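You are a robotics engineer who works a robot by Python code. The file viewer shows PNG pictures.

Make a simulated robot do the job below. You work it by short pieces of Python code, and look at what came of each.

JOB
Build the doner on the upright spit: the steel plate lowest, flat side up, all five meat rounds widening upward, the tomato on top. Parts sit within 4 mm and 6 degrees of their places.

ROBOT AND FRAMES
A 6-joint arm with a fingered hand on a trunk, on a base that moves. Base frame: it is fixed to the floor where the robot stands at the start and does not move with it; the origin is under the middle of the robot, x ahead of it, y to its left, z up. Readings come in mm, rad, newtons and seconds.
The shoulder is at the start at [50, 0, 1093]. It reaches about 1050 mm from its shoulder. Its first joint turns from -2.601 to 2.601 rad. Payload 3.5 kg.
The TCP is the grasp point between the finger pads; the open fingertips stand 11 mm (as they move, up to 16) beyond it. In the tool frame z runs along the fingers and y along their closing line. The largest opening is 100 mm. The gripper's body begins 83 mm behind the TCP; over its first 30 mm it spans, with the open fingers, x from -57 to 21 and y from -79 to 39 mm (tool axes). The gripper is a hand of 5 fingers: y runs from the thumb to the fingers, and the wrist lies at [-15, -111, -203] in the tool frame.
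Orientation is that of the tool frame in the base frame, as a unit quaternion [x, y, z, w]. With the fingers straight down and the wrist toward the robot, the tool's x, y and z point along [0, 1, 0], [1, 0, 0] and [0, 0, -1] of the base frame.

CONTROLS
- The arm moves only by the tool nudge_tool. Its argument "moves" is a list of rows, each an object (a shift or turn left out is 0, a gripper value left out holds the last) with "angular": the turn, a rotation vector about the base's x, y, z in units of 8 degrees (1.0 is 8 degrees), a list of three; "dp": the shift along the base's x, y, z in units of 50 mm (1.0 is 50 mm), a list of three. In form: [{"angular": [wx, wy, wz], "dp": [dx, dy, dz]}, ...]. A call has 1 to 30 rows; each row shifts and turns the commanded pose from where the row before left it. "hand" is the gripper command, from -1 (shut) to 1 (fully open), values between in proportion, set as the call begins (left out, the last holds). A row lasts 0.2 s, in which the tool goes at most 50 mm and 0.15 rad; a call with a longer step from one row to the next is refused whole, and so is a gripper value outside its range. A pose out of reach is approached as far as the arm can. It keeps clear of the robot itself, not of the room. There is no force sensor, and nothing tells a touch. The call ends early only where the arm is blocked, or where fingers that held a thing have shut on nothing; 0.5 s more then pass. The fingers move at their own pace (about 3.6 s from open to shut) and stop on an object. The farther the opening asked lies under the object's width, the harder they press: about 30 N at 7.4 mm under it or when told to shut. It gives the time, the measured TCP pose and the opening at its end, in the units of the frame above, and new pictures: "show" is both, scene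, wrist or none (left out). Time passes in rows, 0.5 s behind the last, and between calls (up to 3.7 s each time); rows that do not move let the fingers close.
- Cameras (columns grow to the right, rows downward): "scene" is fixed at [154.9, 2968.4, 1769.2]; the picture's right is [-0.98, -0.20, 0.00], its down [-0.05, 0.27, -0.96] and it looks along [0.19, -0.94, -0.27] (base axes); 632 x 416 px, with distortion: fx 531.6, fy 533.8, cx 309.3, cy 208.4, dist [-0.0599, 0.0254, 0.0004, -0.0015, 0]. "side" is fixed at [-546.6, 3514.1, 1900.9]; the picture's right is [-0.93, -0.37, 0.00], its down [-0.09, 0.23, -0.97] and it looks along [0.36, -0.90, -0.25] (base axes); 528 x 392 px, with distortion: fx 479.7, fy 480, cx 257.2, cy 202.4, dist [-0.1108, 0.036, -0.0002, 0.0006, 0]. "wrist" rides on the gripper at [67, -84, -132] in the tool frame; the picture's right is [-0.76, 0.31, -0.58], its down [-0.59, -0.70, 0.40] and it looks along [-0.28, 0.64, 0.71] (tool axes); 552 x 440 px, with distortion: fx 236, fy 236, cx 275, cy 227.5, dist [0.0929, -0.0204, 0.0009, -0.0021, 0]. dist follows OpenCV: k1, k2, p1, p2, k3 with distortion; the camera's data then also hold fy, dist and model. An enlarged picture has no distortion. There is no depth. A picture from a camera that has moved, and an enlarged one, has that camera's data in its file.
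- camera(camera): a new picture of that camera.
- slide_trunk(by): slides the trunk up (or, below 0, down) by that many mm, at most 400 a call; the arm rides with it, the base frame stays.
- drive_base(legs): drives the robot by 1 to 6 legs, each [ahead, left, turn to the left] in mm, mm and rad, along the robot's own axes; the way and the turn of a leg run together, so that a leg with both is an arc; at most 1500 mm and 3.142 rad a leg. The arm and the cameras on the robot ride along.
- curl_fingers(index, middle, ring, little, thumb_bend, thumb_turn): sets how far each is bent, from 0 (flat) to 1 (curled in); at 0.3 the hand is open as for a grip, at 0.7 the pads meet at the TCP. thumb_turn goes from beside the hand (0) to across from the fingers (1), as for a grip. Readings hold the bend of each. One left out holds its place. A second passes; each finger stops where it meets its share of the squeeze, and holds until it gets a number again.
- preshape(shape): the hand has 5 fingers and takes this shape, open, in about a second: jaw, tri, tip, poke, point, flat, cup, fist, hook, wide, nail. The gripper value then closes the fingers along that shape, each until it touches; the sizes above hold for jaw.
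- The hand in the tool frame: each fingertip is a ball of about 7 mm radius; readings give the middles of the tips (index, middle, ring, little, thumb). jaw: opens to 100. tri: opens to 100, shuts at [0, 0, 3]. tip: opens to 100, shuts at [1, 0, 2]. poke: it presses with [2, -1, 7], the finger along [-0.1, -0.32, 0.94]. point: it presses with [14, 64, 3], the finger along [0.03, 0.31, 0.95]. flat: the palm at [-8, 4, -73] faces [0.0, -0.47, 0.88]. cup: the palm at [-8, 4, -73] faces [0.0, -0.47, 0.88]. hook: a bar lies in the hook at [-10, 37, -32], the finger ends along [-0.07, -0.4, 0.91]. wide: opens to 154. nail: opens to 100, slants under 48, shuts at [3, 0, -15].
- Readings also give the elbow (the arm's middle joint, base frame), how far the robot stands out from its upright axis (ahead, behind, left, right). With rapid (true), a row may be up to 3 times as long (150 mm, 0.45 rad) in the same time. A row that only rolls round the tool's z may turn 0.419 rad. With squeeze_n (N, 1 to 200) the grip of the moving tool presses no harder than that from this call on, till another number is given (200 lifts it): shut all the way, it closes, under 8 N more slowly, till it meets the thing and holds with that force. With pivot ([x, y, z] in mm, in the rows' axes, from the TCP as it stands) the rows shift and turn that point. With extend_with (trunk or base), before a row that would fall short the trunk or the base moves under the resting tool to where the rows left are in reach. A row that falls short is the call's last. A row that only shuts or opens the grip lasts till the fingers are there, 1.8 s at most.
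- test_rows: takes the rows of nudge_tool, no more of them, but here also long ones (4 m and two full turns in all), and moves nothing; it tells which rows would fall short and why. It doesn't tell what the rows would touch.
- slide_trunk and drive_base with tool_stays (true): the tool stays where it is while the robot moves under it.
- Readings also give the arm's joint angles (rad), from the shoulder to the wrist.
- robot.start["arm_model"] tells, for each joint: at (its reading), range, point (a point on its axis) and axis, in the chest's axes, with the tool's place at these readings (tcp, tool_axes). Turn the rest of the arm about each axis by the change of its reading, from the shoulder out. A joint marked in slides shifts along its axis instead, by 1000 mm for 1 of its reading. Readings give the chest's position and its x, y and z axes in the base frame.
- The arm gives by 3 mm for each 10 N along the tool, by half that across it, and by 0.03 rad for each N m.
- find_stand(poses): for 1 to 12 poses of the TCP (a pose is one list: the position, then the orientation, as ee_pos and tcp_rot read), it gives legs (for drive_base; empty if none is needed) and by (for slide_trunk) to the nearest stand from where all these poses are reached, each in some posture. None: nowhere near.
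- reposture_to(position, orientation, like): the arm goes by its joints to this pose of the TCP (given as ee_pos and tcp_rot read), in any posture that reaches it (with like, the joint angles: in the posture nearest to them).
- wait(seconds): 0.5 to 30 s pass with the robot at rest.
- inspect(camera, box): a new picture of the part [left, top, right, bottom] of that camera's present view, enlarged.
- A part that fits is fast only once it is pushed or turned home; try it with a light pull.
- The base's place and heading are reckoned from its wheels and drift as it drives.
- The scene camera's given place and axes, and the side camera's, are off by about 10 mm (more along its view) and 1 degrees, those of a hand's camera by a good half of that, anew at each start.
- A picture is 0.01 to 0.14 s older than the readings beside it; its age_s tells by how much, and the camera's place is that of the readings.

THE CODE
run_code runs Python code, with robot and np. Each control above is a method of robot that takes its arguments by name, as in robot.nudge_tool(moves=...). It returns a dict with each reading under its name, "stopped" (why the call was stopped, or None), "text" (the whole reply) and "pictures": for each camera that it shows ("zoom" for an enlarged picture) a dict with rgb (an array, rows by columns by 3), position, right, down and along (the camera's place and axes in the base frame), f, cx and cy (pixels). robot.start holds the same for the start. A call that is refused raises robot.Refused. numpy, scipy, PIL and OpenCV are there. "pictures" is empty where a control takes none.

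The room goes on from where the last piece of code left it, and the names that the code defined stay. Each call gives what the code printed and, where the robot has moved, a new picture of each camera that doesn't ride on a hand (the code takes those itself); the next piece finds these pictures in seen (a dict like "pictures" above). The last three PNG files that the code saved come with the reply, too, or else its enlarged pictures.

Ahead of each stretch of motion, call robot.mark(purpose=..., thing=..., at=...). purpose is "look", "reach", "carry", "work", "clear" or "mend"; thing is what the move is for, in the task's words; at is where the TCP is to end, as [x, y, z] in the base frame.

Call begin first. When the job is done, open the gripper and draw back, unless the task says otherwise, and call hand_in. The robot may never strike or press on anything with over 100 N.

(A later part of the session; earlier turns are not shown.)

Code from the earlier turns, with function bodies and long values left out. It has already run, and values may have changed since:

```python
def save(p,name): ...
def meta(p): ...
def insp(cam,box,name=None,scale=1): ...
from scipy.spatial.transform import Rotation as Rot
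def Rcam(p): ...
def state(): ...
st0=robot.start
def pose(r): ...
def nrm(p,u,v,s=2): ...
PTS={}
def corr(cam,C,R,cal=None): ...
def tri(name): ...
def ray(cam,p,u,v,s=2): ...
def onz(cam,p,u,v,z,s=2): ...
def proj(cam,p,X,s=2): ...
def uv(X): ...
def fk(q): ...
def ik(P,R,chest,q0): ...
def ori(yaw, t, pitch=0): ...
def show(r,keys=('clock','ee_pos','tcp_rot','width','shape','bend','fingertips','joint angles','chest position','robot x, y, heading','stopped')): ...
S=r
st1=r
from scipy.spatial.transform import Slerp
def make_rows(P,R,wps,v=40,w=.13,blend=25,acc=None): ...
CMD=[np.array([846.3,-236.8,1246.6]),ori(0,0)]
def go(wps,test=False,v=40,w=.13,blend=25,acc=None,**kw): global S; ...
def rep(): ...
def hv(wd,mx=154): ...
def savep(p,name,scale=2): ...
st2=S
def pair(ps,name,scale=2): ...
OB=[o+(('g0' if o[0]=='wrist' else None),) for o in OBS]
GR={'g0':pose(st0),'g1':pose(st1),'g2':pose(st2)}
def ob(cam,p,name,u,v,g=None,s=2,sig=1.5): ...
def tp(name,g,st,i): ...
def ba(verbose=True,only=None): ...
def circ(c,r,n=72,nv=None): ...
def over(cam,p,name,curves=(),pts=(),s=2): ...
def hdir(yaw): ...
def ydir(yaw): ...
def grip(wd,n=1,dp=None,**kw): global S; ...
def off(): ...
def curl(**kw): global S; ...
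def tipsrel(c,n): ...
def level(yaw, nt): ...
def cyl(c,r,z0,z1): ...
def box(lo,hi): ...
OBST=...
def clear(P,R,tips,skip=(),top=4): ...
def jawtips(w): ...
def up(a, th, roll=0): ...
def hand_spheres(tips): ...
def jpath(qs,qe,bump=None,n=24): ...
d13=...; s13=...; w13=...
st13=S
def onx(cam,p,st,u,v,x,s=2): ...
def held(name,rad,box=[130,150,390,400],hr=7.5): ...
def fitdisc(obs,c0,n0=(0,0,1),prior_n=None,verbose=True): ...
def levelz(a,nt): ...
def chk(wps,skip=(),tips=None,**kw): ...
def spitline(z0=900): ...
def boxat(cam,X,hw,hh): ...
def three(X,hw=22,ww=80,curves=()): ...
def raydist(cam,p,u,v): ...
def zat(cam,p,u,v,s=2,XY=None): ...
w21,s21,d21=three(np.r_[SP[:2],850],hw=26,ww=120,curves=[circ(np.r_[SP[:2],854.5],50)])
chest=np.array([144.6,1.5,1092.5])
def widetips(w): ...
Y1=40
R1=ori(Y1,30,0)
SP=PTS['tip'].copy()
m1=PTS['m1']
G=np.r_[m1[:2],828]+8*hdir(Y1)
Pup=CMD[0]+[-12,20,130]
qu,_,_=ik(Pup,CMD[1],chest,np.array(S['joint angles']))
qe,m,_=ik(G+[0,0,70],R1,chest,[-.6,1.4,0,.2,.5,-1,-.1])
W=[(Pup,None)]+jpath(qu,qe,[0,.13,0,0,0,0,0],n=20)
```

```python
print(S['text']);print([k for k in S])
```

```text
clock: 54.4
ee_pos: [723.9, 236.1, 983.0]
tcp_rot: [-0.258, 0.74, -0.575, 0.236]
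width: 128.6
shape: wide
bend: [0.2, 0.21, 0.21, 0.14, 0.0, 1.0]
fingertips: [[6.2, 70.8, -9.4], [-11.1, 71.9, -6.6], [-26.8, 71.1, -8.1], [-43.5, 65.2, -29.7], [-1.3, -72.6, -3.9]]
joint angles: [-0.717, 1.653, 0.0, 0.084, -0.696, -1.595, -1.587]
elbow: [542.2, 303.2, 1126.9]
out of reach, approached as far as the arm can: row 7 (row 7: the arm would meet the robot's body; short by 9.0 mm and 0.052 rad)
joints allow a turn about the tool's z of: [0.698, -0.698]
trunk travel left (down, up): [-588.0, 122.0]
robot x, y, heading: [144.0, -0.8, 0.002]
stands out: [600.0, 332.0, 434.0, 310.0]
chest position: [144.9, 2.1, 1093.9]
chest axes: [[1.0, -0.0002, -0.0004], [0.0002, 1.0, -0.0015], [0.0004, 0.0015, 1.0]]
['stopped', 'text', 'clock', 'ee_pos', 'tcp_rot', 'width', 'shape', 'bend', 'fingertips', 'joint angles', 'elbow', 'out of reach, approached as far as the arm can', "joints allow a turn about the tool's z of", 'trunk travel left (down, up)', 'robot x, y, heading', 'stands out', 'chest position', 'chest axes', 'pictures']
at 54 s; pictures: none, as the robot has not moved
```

```python
def go(wps,test=False,v=40,w=.13,blend=25,acc=None,**kw):
    global S
    rows,B=make_rows(CMD[0],CMD[1],wps,v,w,blend,acc)
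    t=robot.test_rows(moves=rows[:30])['text']
    if test or 'every row is in reach' not in t:
        print(len(rows),'NOT MOVED',t);return False
    for i in range(0,len(rows),30):
        S=robot.nudge_tool(moves=rows[i:i+30],**kw)
        if S['stopped'] or 'out of reach' in S['text']:
            print('STOPPED',S['text']);CMD[:]=pose(S);return False
    CMD[0]=B[-1,:3];CMD[1]=Rot.from_quat(B[-1,3:]).as_matrix();rep();return True
CMD[:]=pose(S);qs=np.array(S['joint angles'])
qm=qs+(qe-qs)*.3;qm[5]=-1.2;qm[1]=1.62;qm[3]=.10
W=jpath(qs,qm,n=6)+jpath(qm,qe,[0,.04,0,0,0,0,0],n=14)
chk(W,v=42,w=.145,blend=25)
if go(W,v=42,w=.145,blend=25,hand=hv(134)):
    w22,s22,d22=three(m1,hw=30,ww=150,curves=[circ(m1,57),circ(m1,8,16)])
```

```text
19 rows; q end [-0.62  1.53  0.    0.23  0.59 -0.93 -0.11] margins [1.85 0.76 0.08 2.17 0.41 1.42] [(41.2, 'm3', 'index'), (41.5, 'm2', 'middle'), (47.4, 'm1', 'ring'), (67.4, 'rib3', 'index'), (70.1, 'rib2', 'index')]
t 58.8 pos [787.6 570.7 896.9] err [ 3.29 -2.58 -1.1 ] [-0.29  0.17  0.25] w 134.3 q [-0.614, 1.536, 0.0, 0.234, 0.59, -0.946, -0.113] chest [145.3, 0.9, 1093.6]
  tips [[6.1, 73.2, -11.6], [-10.7, 74.6, -8.8], [-26.7, 74.4, -11.2], [-44.1, 68.3, -32.9], [1.1, -76.2, -5.8]] [0.19, 0.2, 0.18, 0.08, 0.0, 1.0]
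at 59 s; pictures: scene, side, a.png, b.png, c.png
```

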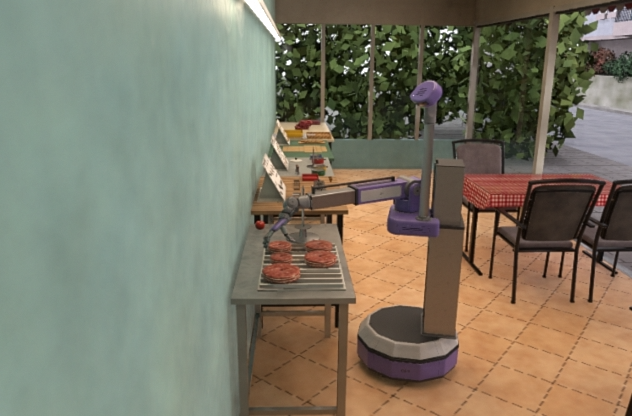

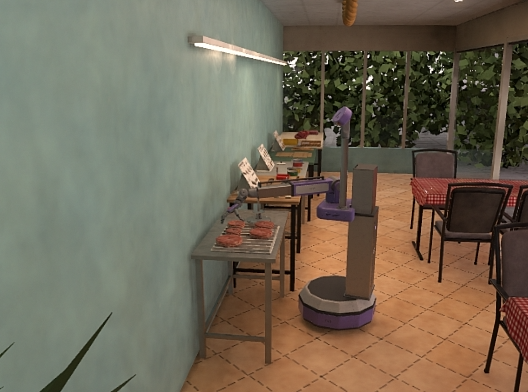

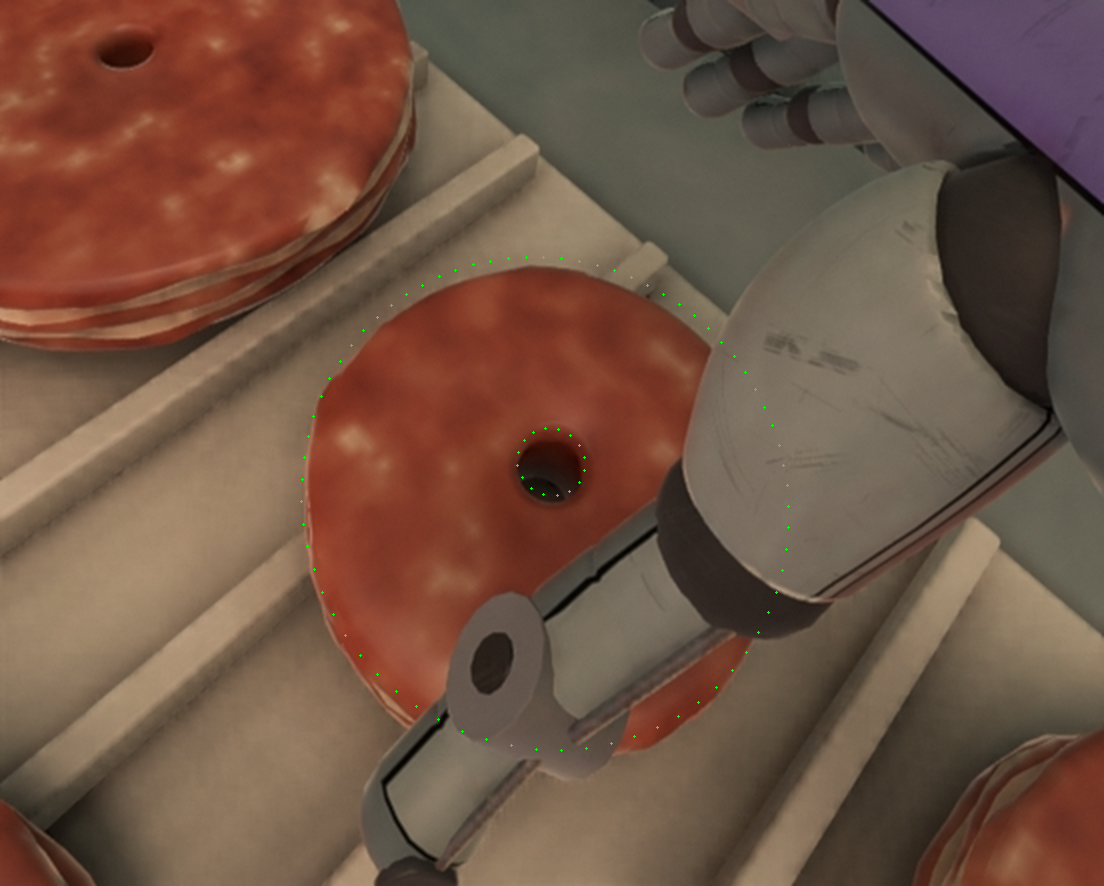

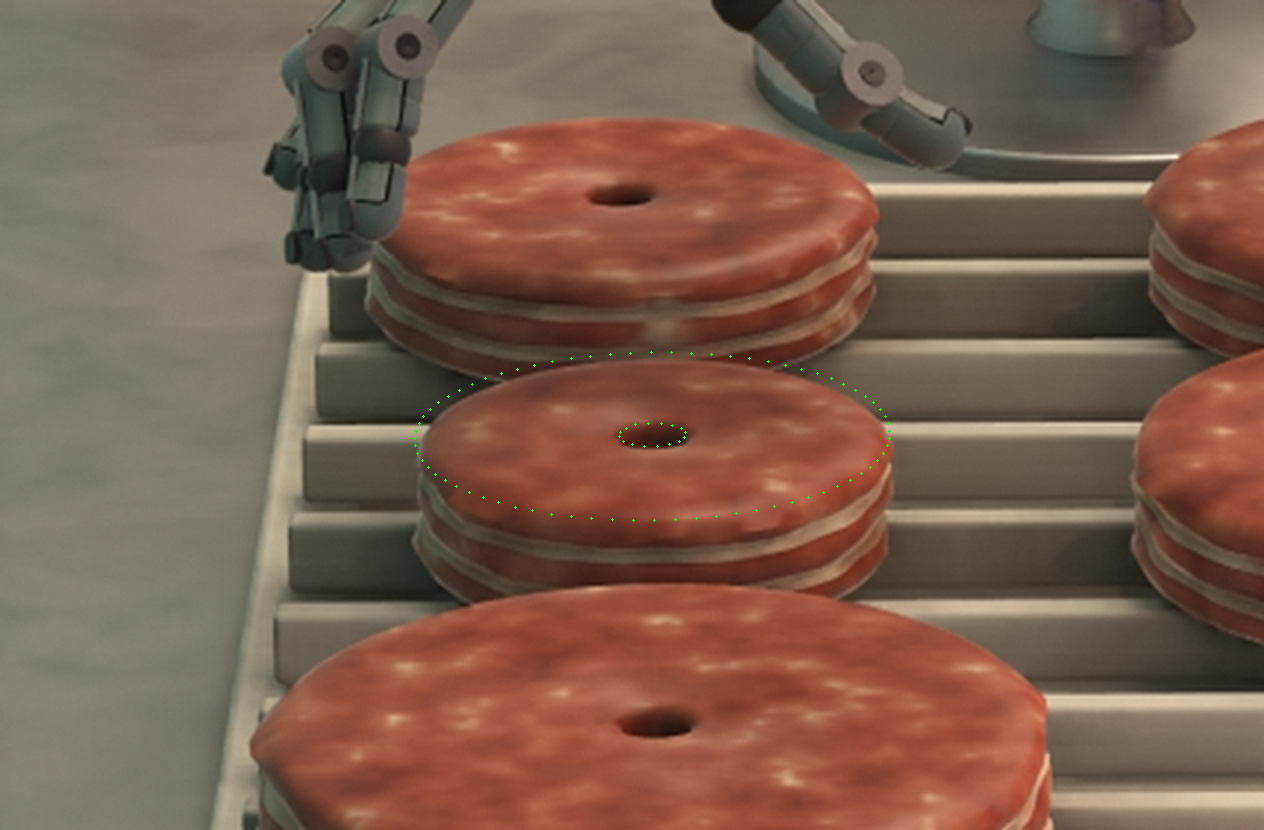

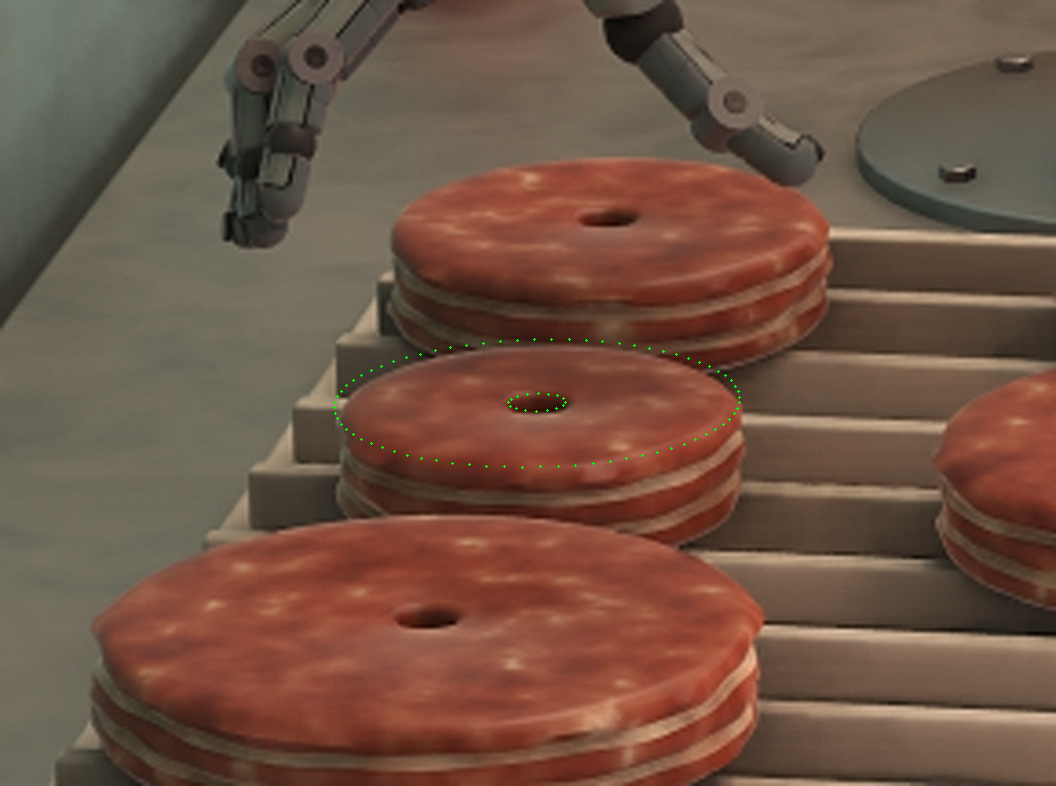

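```python
st22=S;GR['g22']=pose(S)
ob('wrist',w22,'m1',551,469,g='g22',sig=2.5);ob('wrist',w22,'m5',125,49,g='g22',sig=2.5)
tp('th22','g22',S,4);tp('ix22','g22',S,0);ob('scene',s22,'th22',933,139,sig=4);ob('side',d22,'th22',793,162,sig=4);ob('scene',s22,'ix22',377,213,sig=4);ob('side',d22,'ix22',282,201,sig=4)
ba(only=['tip','m1','m2','m3','m4','m5','rb1','rb10','rk3'])
m1=PTS['m1'];m1w=onz('wrist',w22,551,469,m1[2]);print(m1w)
R1=ori(Y1,30,1.5);G=np.r_[(m1[:2]+m1w[:2])/2,m1[2]-13]+7*hdir(Y1)
go([(G-off(),R1)],v=22,acc=7)
w23,s23,d23=three(m1,hw=30,ww=150,curves=[circ(m1,57),circ(m1,8,16)])
```

```text
scene [  3.04  -8.31 -16.85] [ 0.22 -0.25 -0.36] sd [4.18 4.35 4.66] [0.08 0.08 0.07]
side [12.77 -7.94  2.85] [-0.68  0.1   0.46] sd [5.62 5.36 6.31] [0.08 0.09 0.08]
wrist [-3.54 -1.34 -2.53] [0.07 0.18 0.05] sd [0.52 0.57 0.76] [0.1  0.1  0.11]
g0 [-2.38 -0.35  0.05] [-0.02 -0.    0.1 ]
g1 [-0.3  -0.27 -0.53] [-0.07  0.04  0.02]
g2 [ 0.1   0.87 -0.65] [-0.   -0.08 -0.06]
g3 [-0.09  0.52 -0.05] [-0.01 -0.   -0.01]
g19 [ 0.09 -0.48  1.01] [-0.01 -0.01 -0.  ]
g21 [-0.04 -0.57  0.04] [-0.01  0.06  0.01]
g13 [ 0.26 -0.07  0.13] [-0.   -0.01  0.  ]
g22 [ 0.05 -0.01 -0.03] [-0.   -0.01 -0.01]
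m1 [789.5 566.2 839.2] [0.75 1.   0.81]
m2 [840.78 402.08 840.03] [2.05 5.36 2.01]
m3 [639.75 348.42 839.06] [1.62 5.2  1.92]
m4 [598.92 523.18 839.  ] [1.58 4.9  1.95]
m5 [742.53 742.84 839.27] [0.92 1.29 0.89]
rb1 [568.2  237.39 805.81] [1.55 5.68 2.01]
rb10 [444.58 764.89 805.77] [1.5  4.58 1.99]
rk3 [562.8  218.31 787.69] [1.55 5.73 2.05]
tip [ 778.34  104.79 1094.72] [0.55 0.7  0.64]
rms 0.4287431143785809 []
[788.95 566.09 839.2 ]
t 60.5 pos [782.2 571.3 825.4] err [ 0.76 -2.79 -1.9 ] [-0.37  0.02 -0.02] w 134.4 q [-0.618, 1.429, 0.0, 0.232, 0.648, -0.834, -0.206] chest [145.1, 0.8, 1093.6]
  tips [[6.1, 73.2, -11.6], [-10.7, 74.6, -8.8], [-26.7, 74.4, -11.2], [-44.1, 68.3, -32.9], [1.3, -77.4, -7.0]] [0.19, 0.2, 0.18, 0.08, 0.0, 1.0]
at 61 s; pictures: scene, side, a.png, b.png, c.png
```

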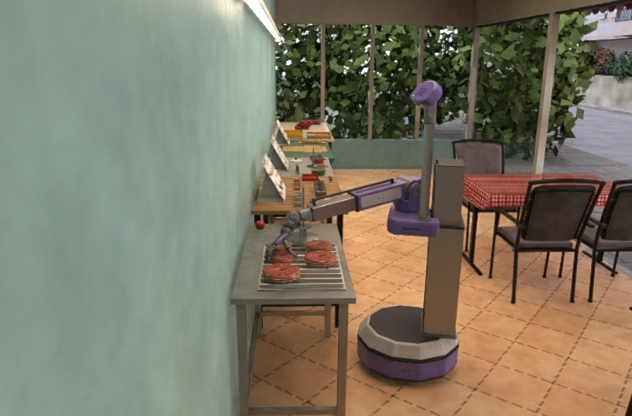

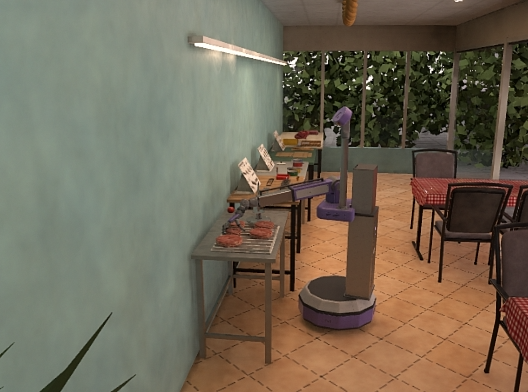

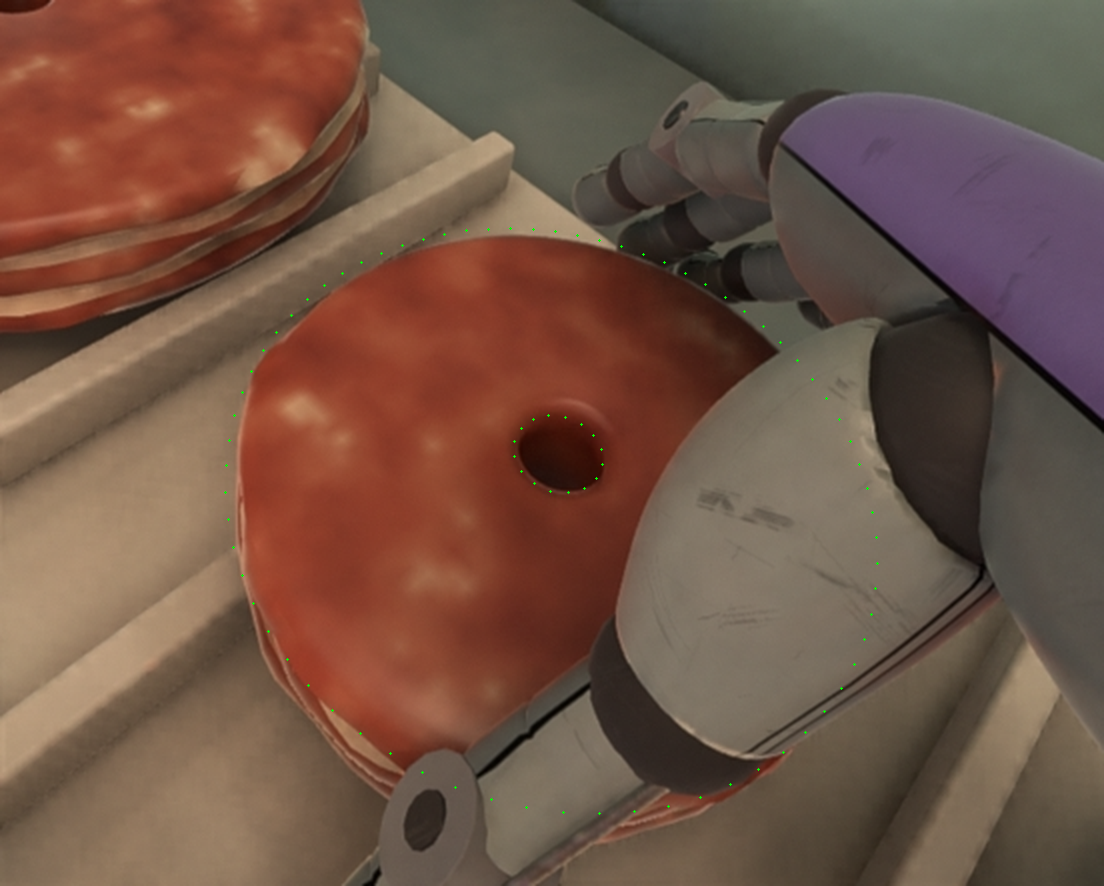

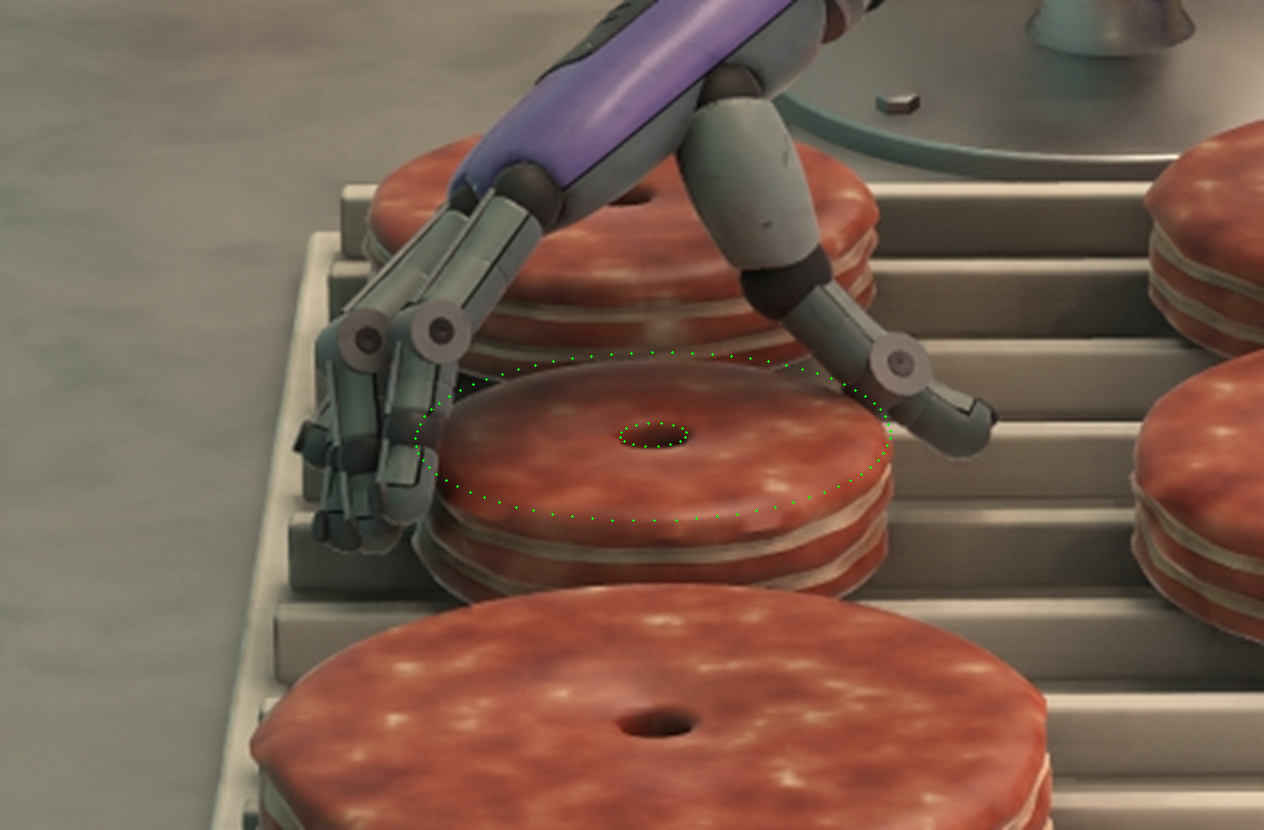

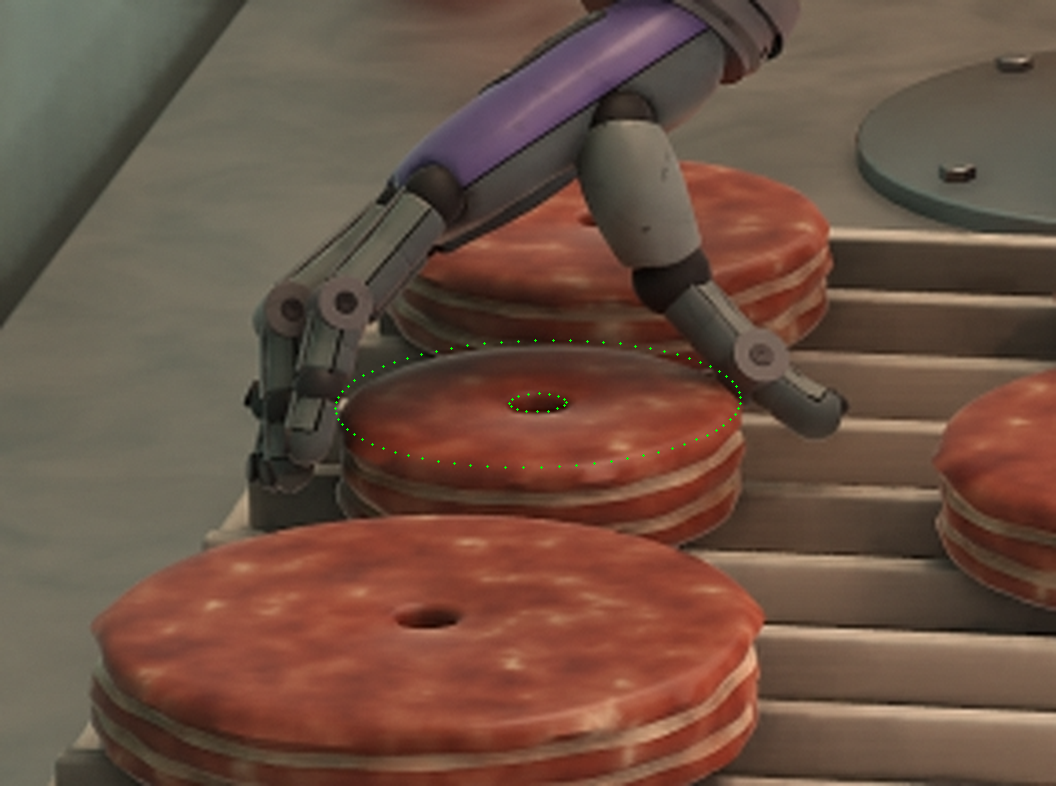

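```python
grip(94,n=6)
w24,s24,d24=three(m1,hw=30,ww=150,curves=[circ(m1,57),circ(m1,8,16)])
tipsrel(m1,np.array([0,0,1.]))
```

```text
t 63.1 pos [783.2 571.3 827.2] err [ 1.76 -2.79 -0.1 ] [ 0.03 -0.05  0.11] w 103.7 q [-0.618, 1.429, 0.0, 0.232, 0.654, -0.829, -0.209] chest [144.0, 2.1, 1093.1]
  tips [[7.2, 59.8, -2.7], [-11.3, 57.7, 3.1], [-27.2, 54.6, -0.1], [-42.9, 51.8, -18.8], [2.5, -61.4, 2.1]] [0.27, 0.3, 0.32, 0.35, 0.23, 0.97]
index [825.64 613.45 834.76] uv [944.64 407.01] above top -4.4 radial 59.5
middle [832.79 602.31 820.44] uv [949.04 394.53] above top -18.8 radial 56.4
ring [840.43 588.65 815.18] uv [953.33 379.47] above top -24.0 radial 55.7
little [852.9  569.15 823.45] uv [960.98 357.63] above top -15.8 radial 63.5
thumb [734.2  534.22 824.96] uv [837.42 350.95] above top -14.2 radial 63.9
n tool [ 0.5   0.03 -0.87] c tool [ -0.92   1.86 -14.34]
at 63 s; pictures: scene, side, a.png, b.png, c.png
```

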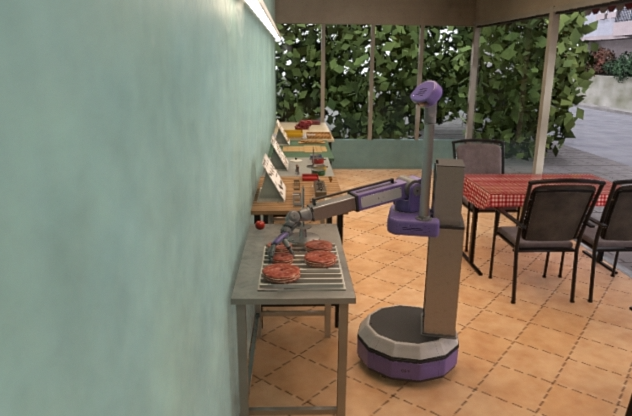

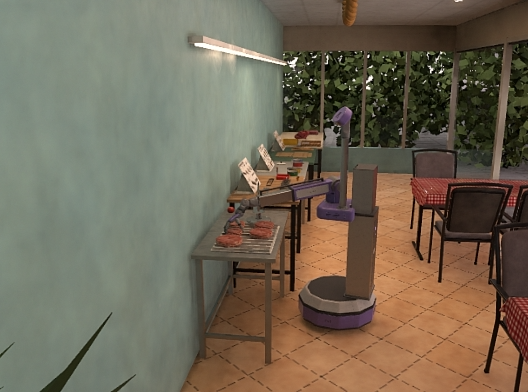

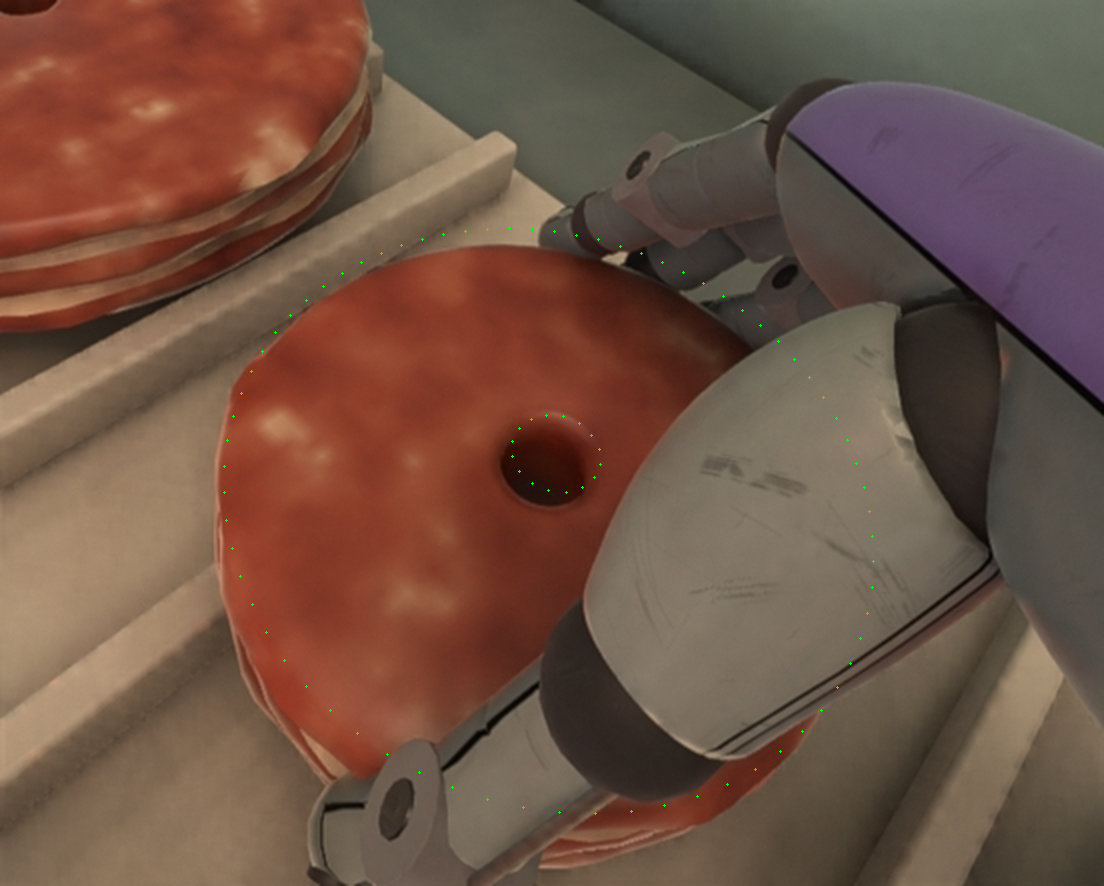

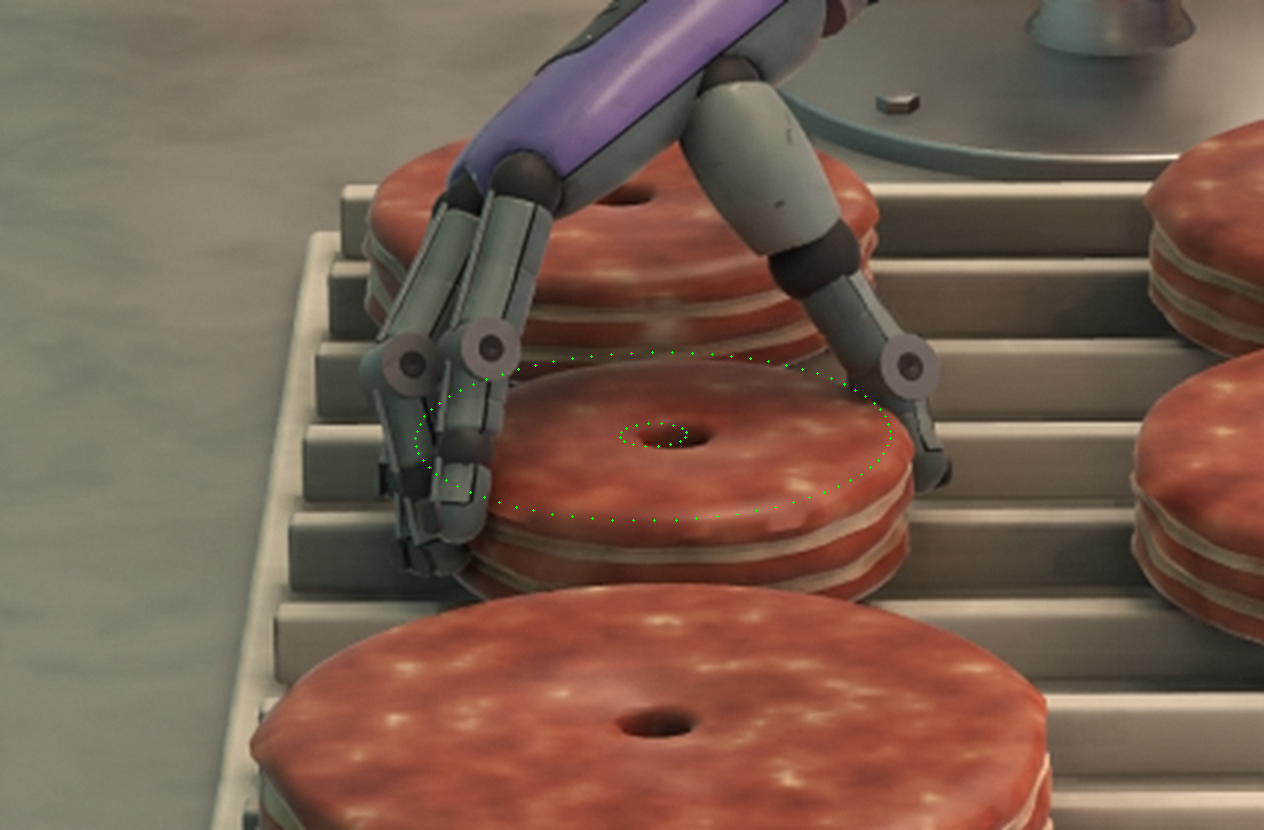

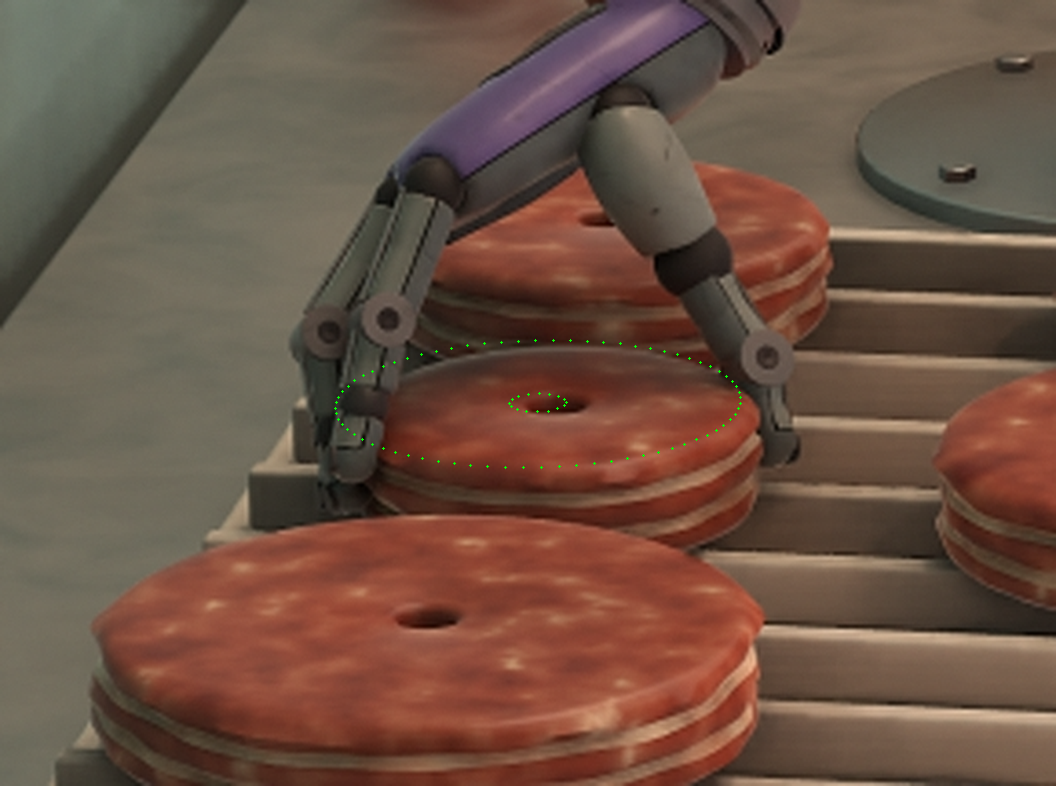

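```python
c=onz('wrist',w24,545,468,m1[2]);P,R=pose(S);ct=R.T@(c-P);nt=R.T@np.array([0,0,1.]);tipsrel(c,np.array([0,0,1.]))
robot.mark(purpose='carry',thing='smallest meat round',at=[776,110,875])
go([(CMD[0]+[0,0,45],None)],v=12,acc=3)
P,R=pose(S);cc=P+R@ct
w25,s25,d25=three(cc,hw=30,ww=150,curves=[circ(cc,57,nv=R@nt),circ(cc,8,16,nv=R@nt)])
```

```text
index [825.64 613.45 834.76] uv [944.64 407.01] above top -4.4 radial 63.0
middle [832.79 602.31 820.44] uv [949.04 394.53] above top -18.8 radial 60.2
ring [840.43 588.65 815.18] uv [953.33 379.47] above top -24.0 radial 59.6
little [852.9  569.15 823.45] uv [960.98 357.63] above top -15.8 radial 67.2
thumb [734.2  534.22 824.96] uv [837.42 350.95] above top -14.2 radial 59.9
n tool [ 0.5   0.03 -0.87] c tool [  0.1   -1.97 -13.87]
t 65.6 pos [783.6 571.4 870.8] err [ 2.16 -2.69 -1.5 ] [-0.05  0.11  0.05] w 101.1 q [-0.618, 1.492, 0.0, 0.227, 0.621, -0.881, -0.157] chest [144.9, 1.8, 1093.3]
  tips [[5.5, 58.4, -3.0], [-11.1, 57.7, 3.2], [-27.2, 54.6, -0.1], [-42.9, 51.8, -18.8], [1.5, -62.1, 2.3]] [0.28, 0.3, 0.32, 0.35, 0.22, 0.97]
at 66 s; pictures: scene, side, a.png, b.png, c.png
```

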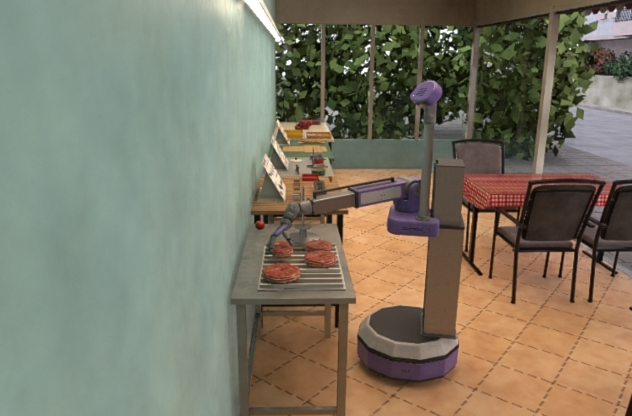

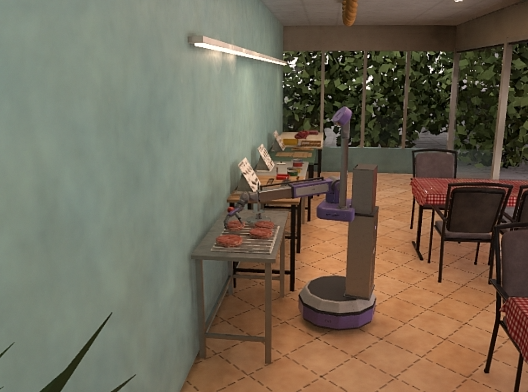

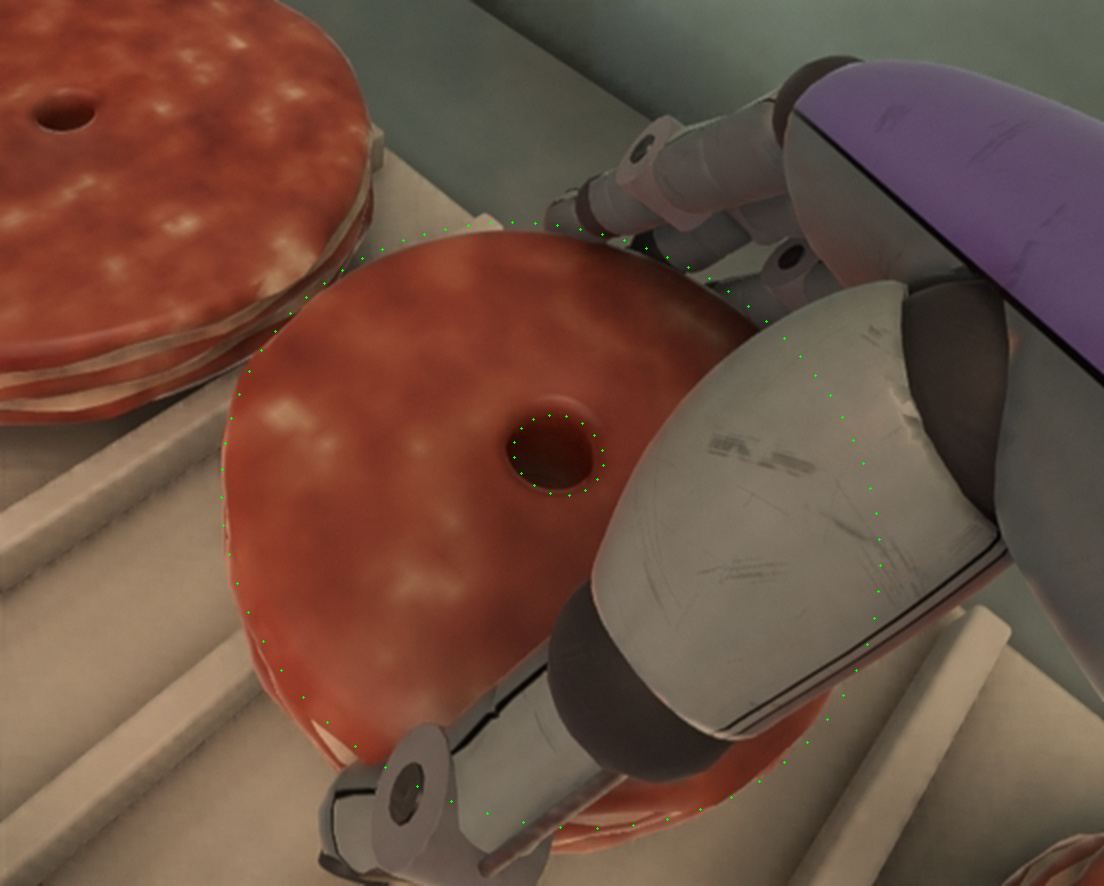

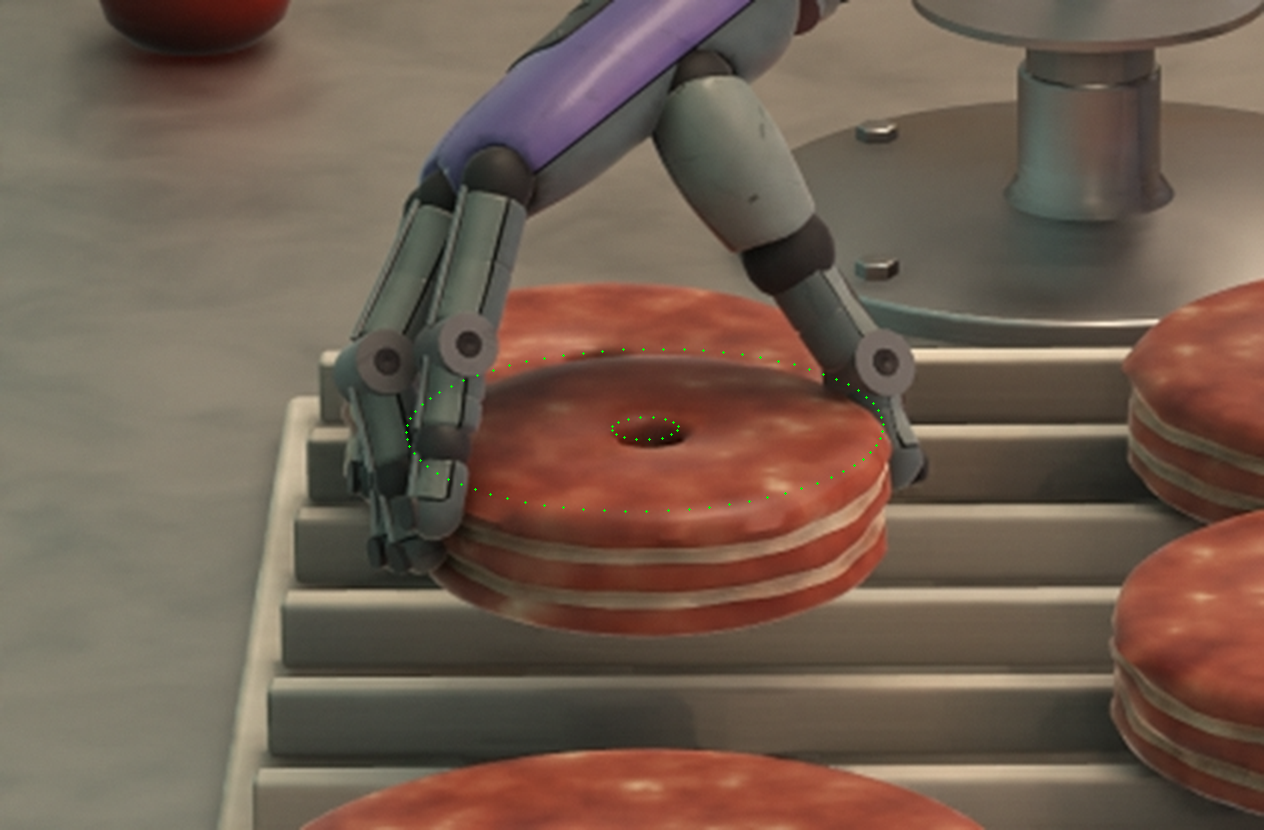

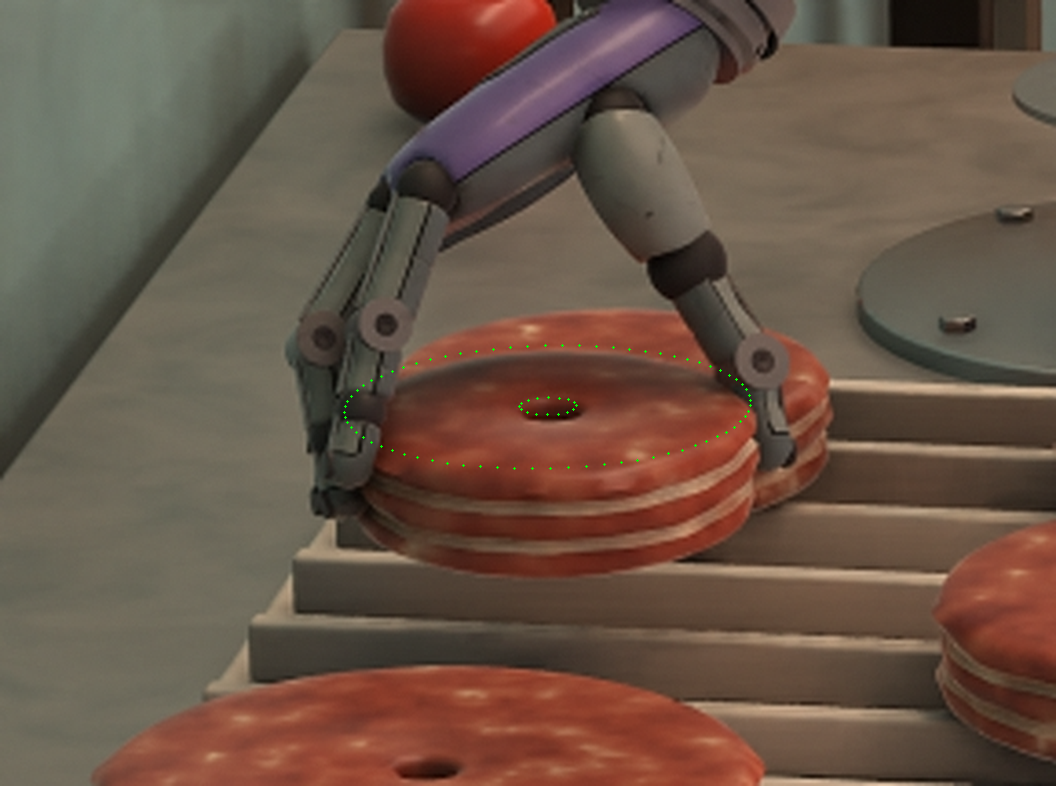

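```python
TH=33.4
def carry(YS,rad,extra=14,v=42):
    Rs=level(YS,nt);Ptop=np.r_[SP[:2],SP[2]+TH+10]-Rs@ct-off()
    d=CMD[0]-Ptop;d[2]=0;L=np.linalg.norm(d);d/=L
    k=min(.75,270/L);Rm=Slerp([0,1],Rot.from_matrix([Rs,CMD[1]]))(k).as_matrix()
    return [(Ptop+d*L*k+[0,0,extra],Rm),(Ptop+[0,0,extra],Rs),(Ptop,Rs)]
wps=carry(25,57);chk(wps,skip=('m1',),v=42,blend=25,acc=9)
if go(wps,v=42,blend=25,acc=9):
    P,R=pose(S);cc=P+R@ct
    w26,s26,d26=three(cc+[0,0,-25],hw=24,ww=150,curves=[circ(cc,8,16,nv=R@nt),spitline()])
```

```text
19 rows; q end [ 0.07  1.93  0.    0.08  0.71 -1.49 -0.23] margins [1.94 0.46 0.08 2.15 0.52 2.77] [(47.5, 'rib6', 'ring'), (49.4, 'spit', 'ring'), (53.3, 'm4', 'thumb'), (53.6, 'rib5', 'thumb'), (63.3, 'rackbase', 'ring')]
t 69.9 pos [ 776.8  111.5 1128.4] err [ 1.45 -3.41  0.56] [0.07 0.34 0.05] w 102.2 q [0.079, 1.93, 0.0, 0.086, 0.716, -1.492, -0.234] chest [145.5, -0.4, 1092.5]
  tips [[5.5, 58.4, -3.0], [-10.8, 56.8, 4.1], [-27.8, 55.2, -0.3], [-42.9, 51.8, -18.8], [1.9, -61.8, 3.0]] [0.28, 0.3, 0.32, 0.35, 0.22, 0.97]
at 70 s; pictures: scene, side, a.png, b.png, c.png
```

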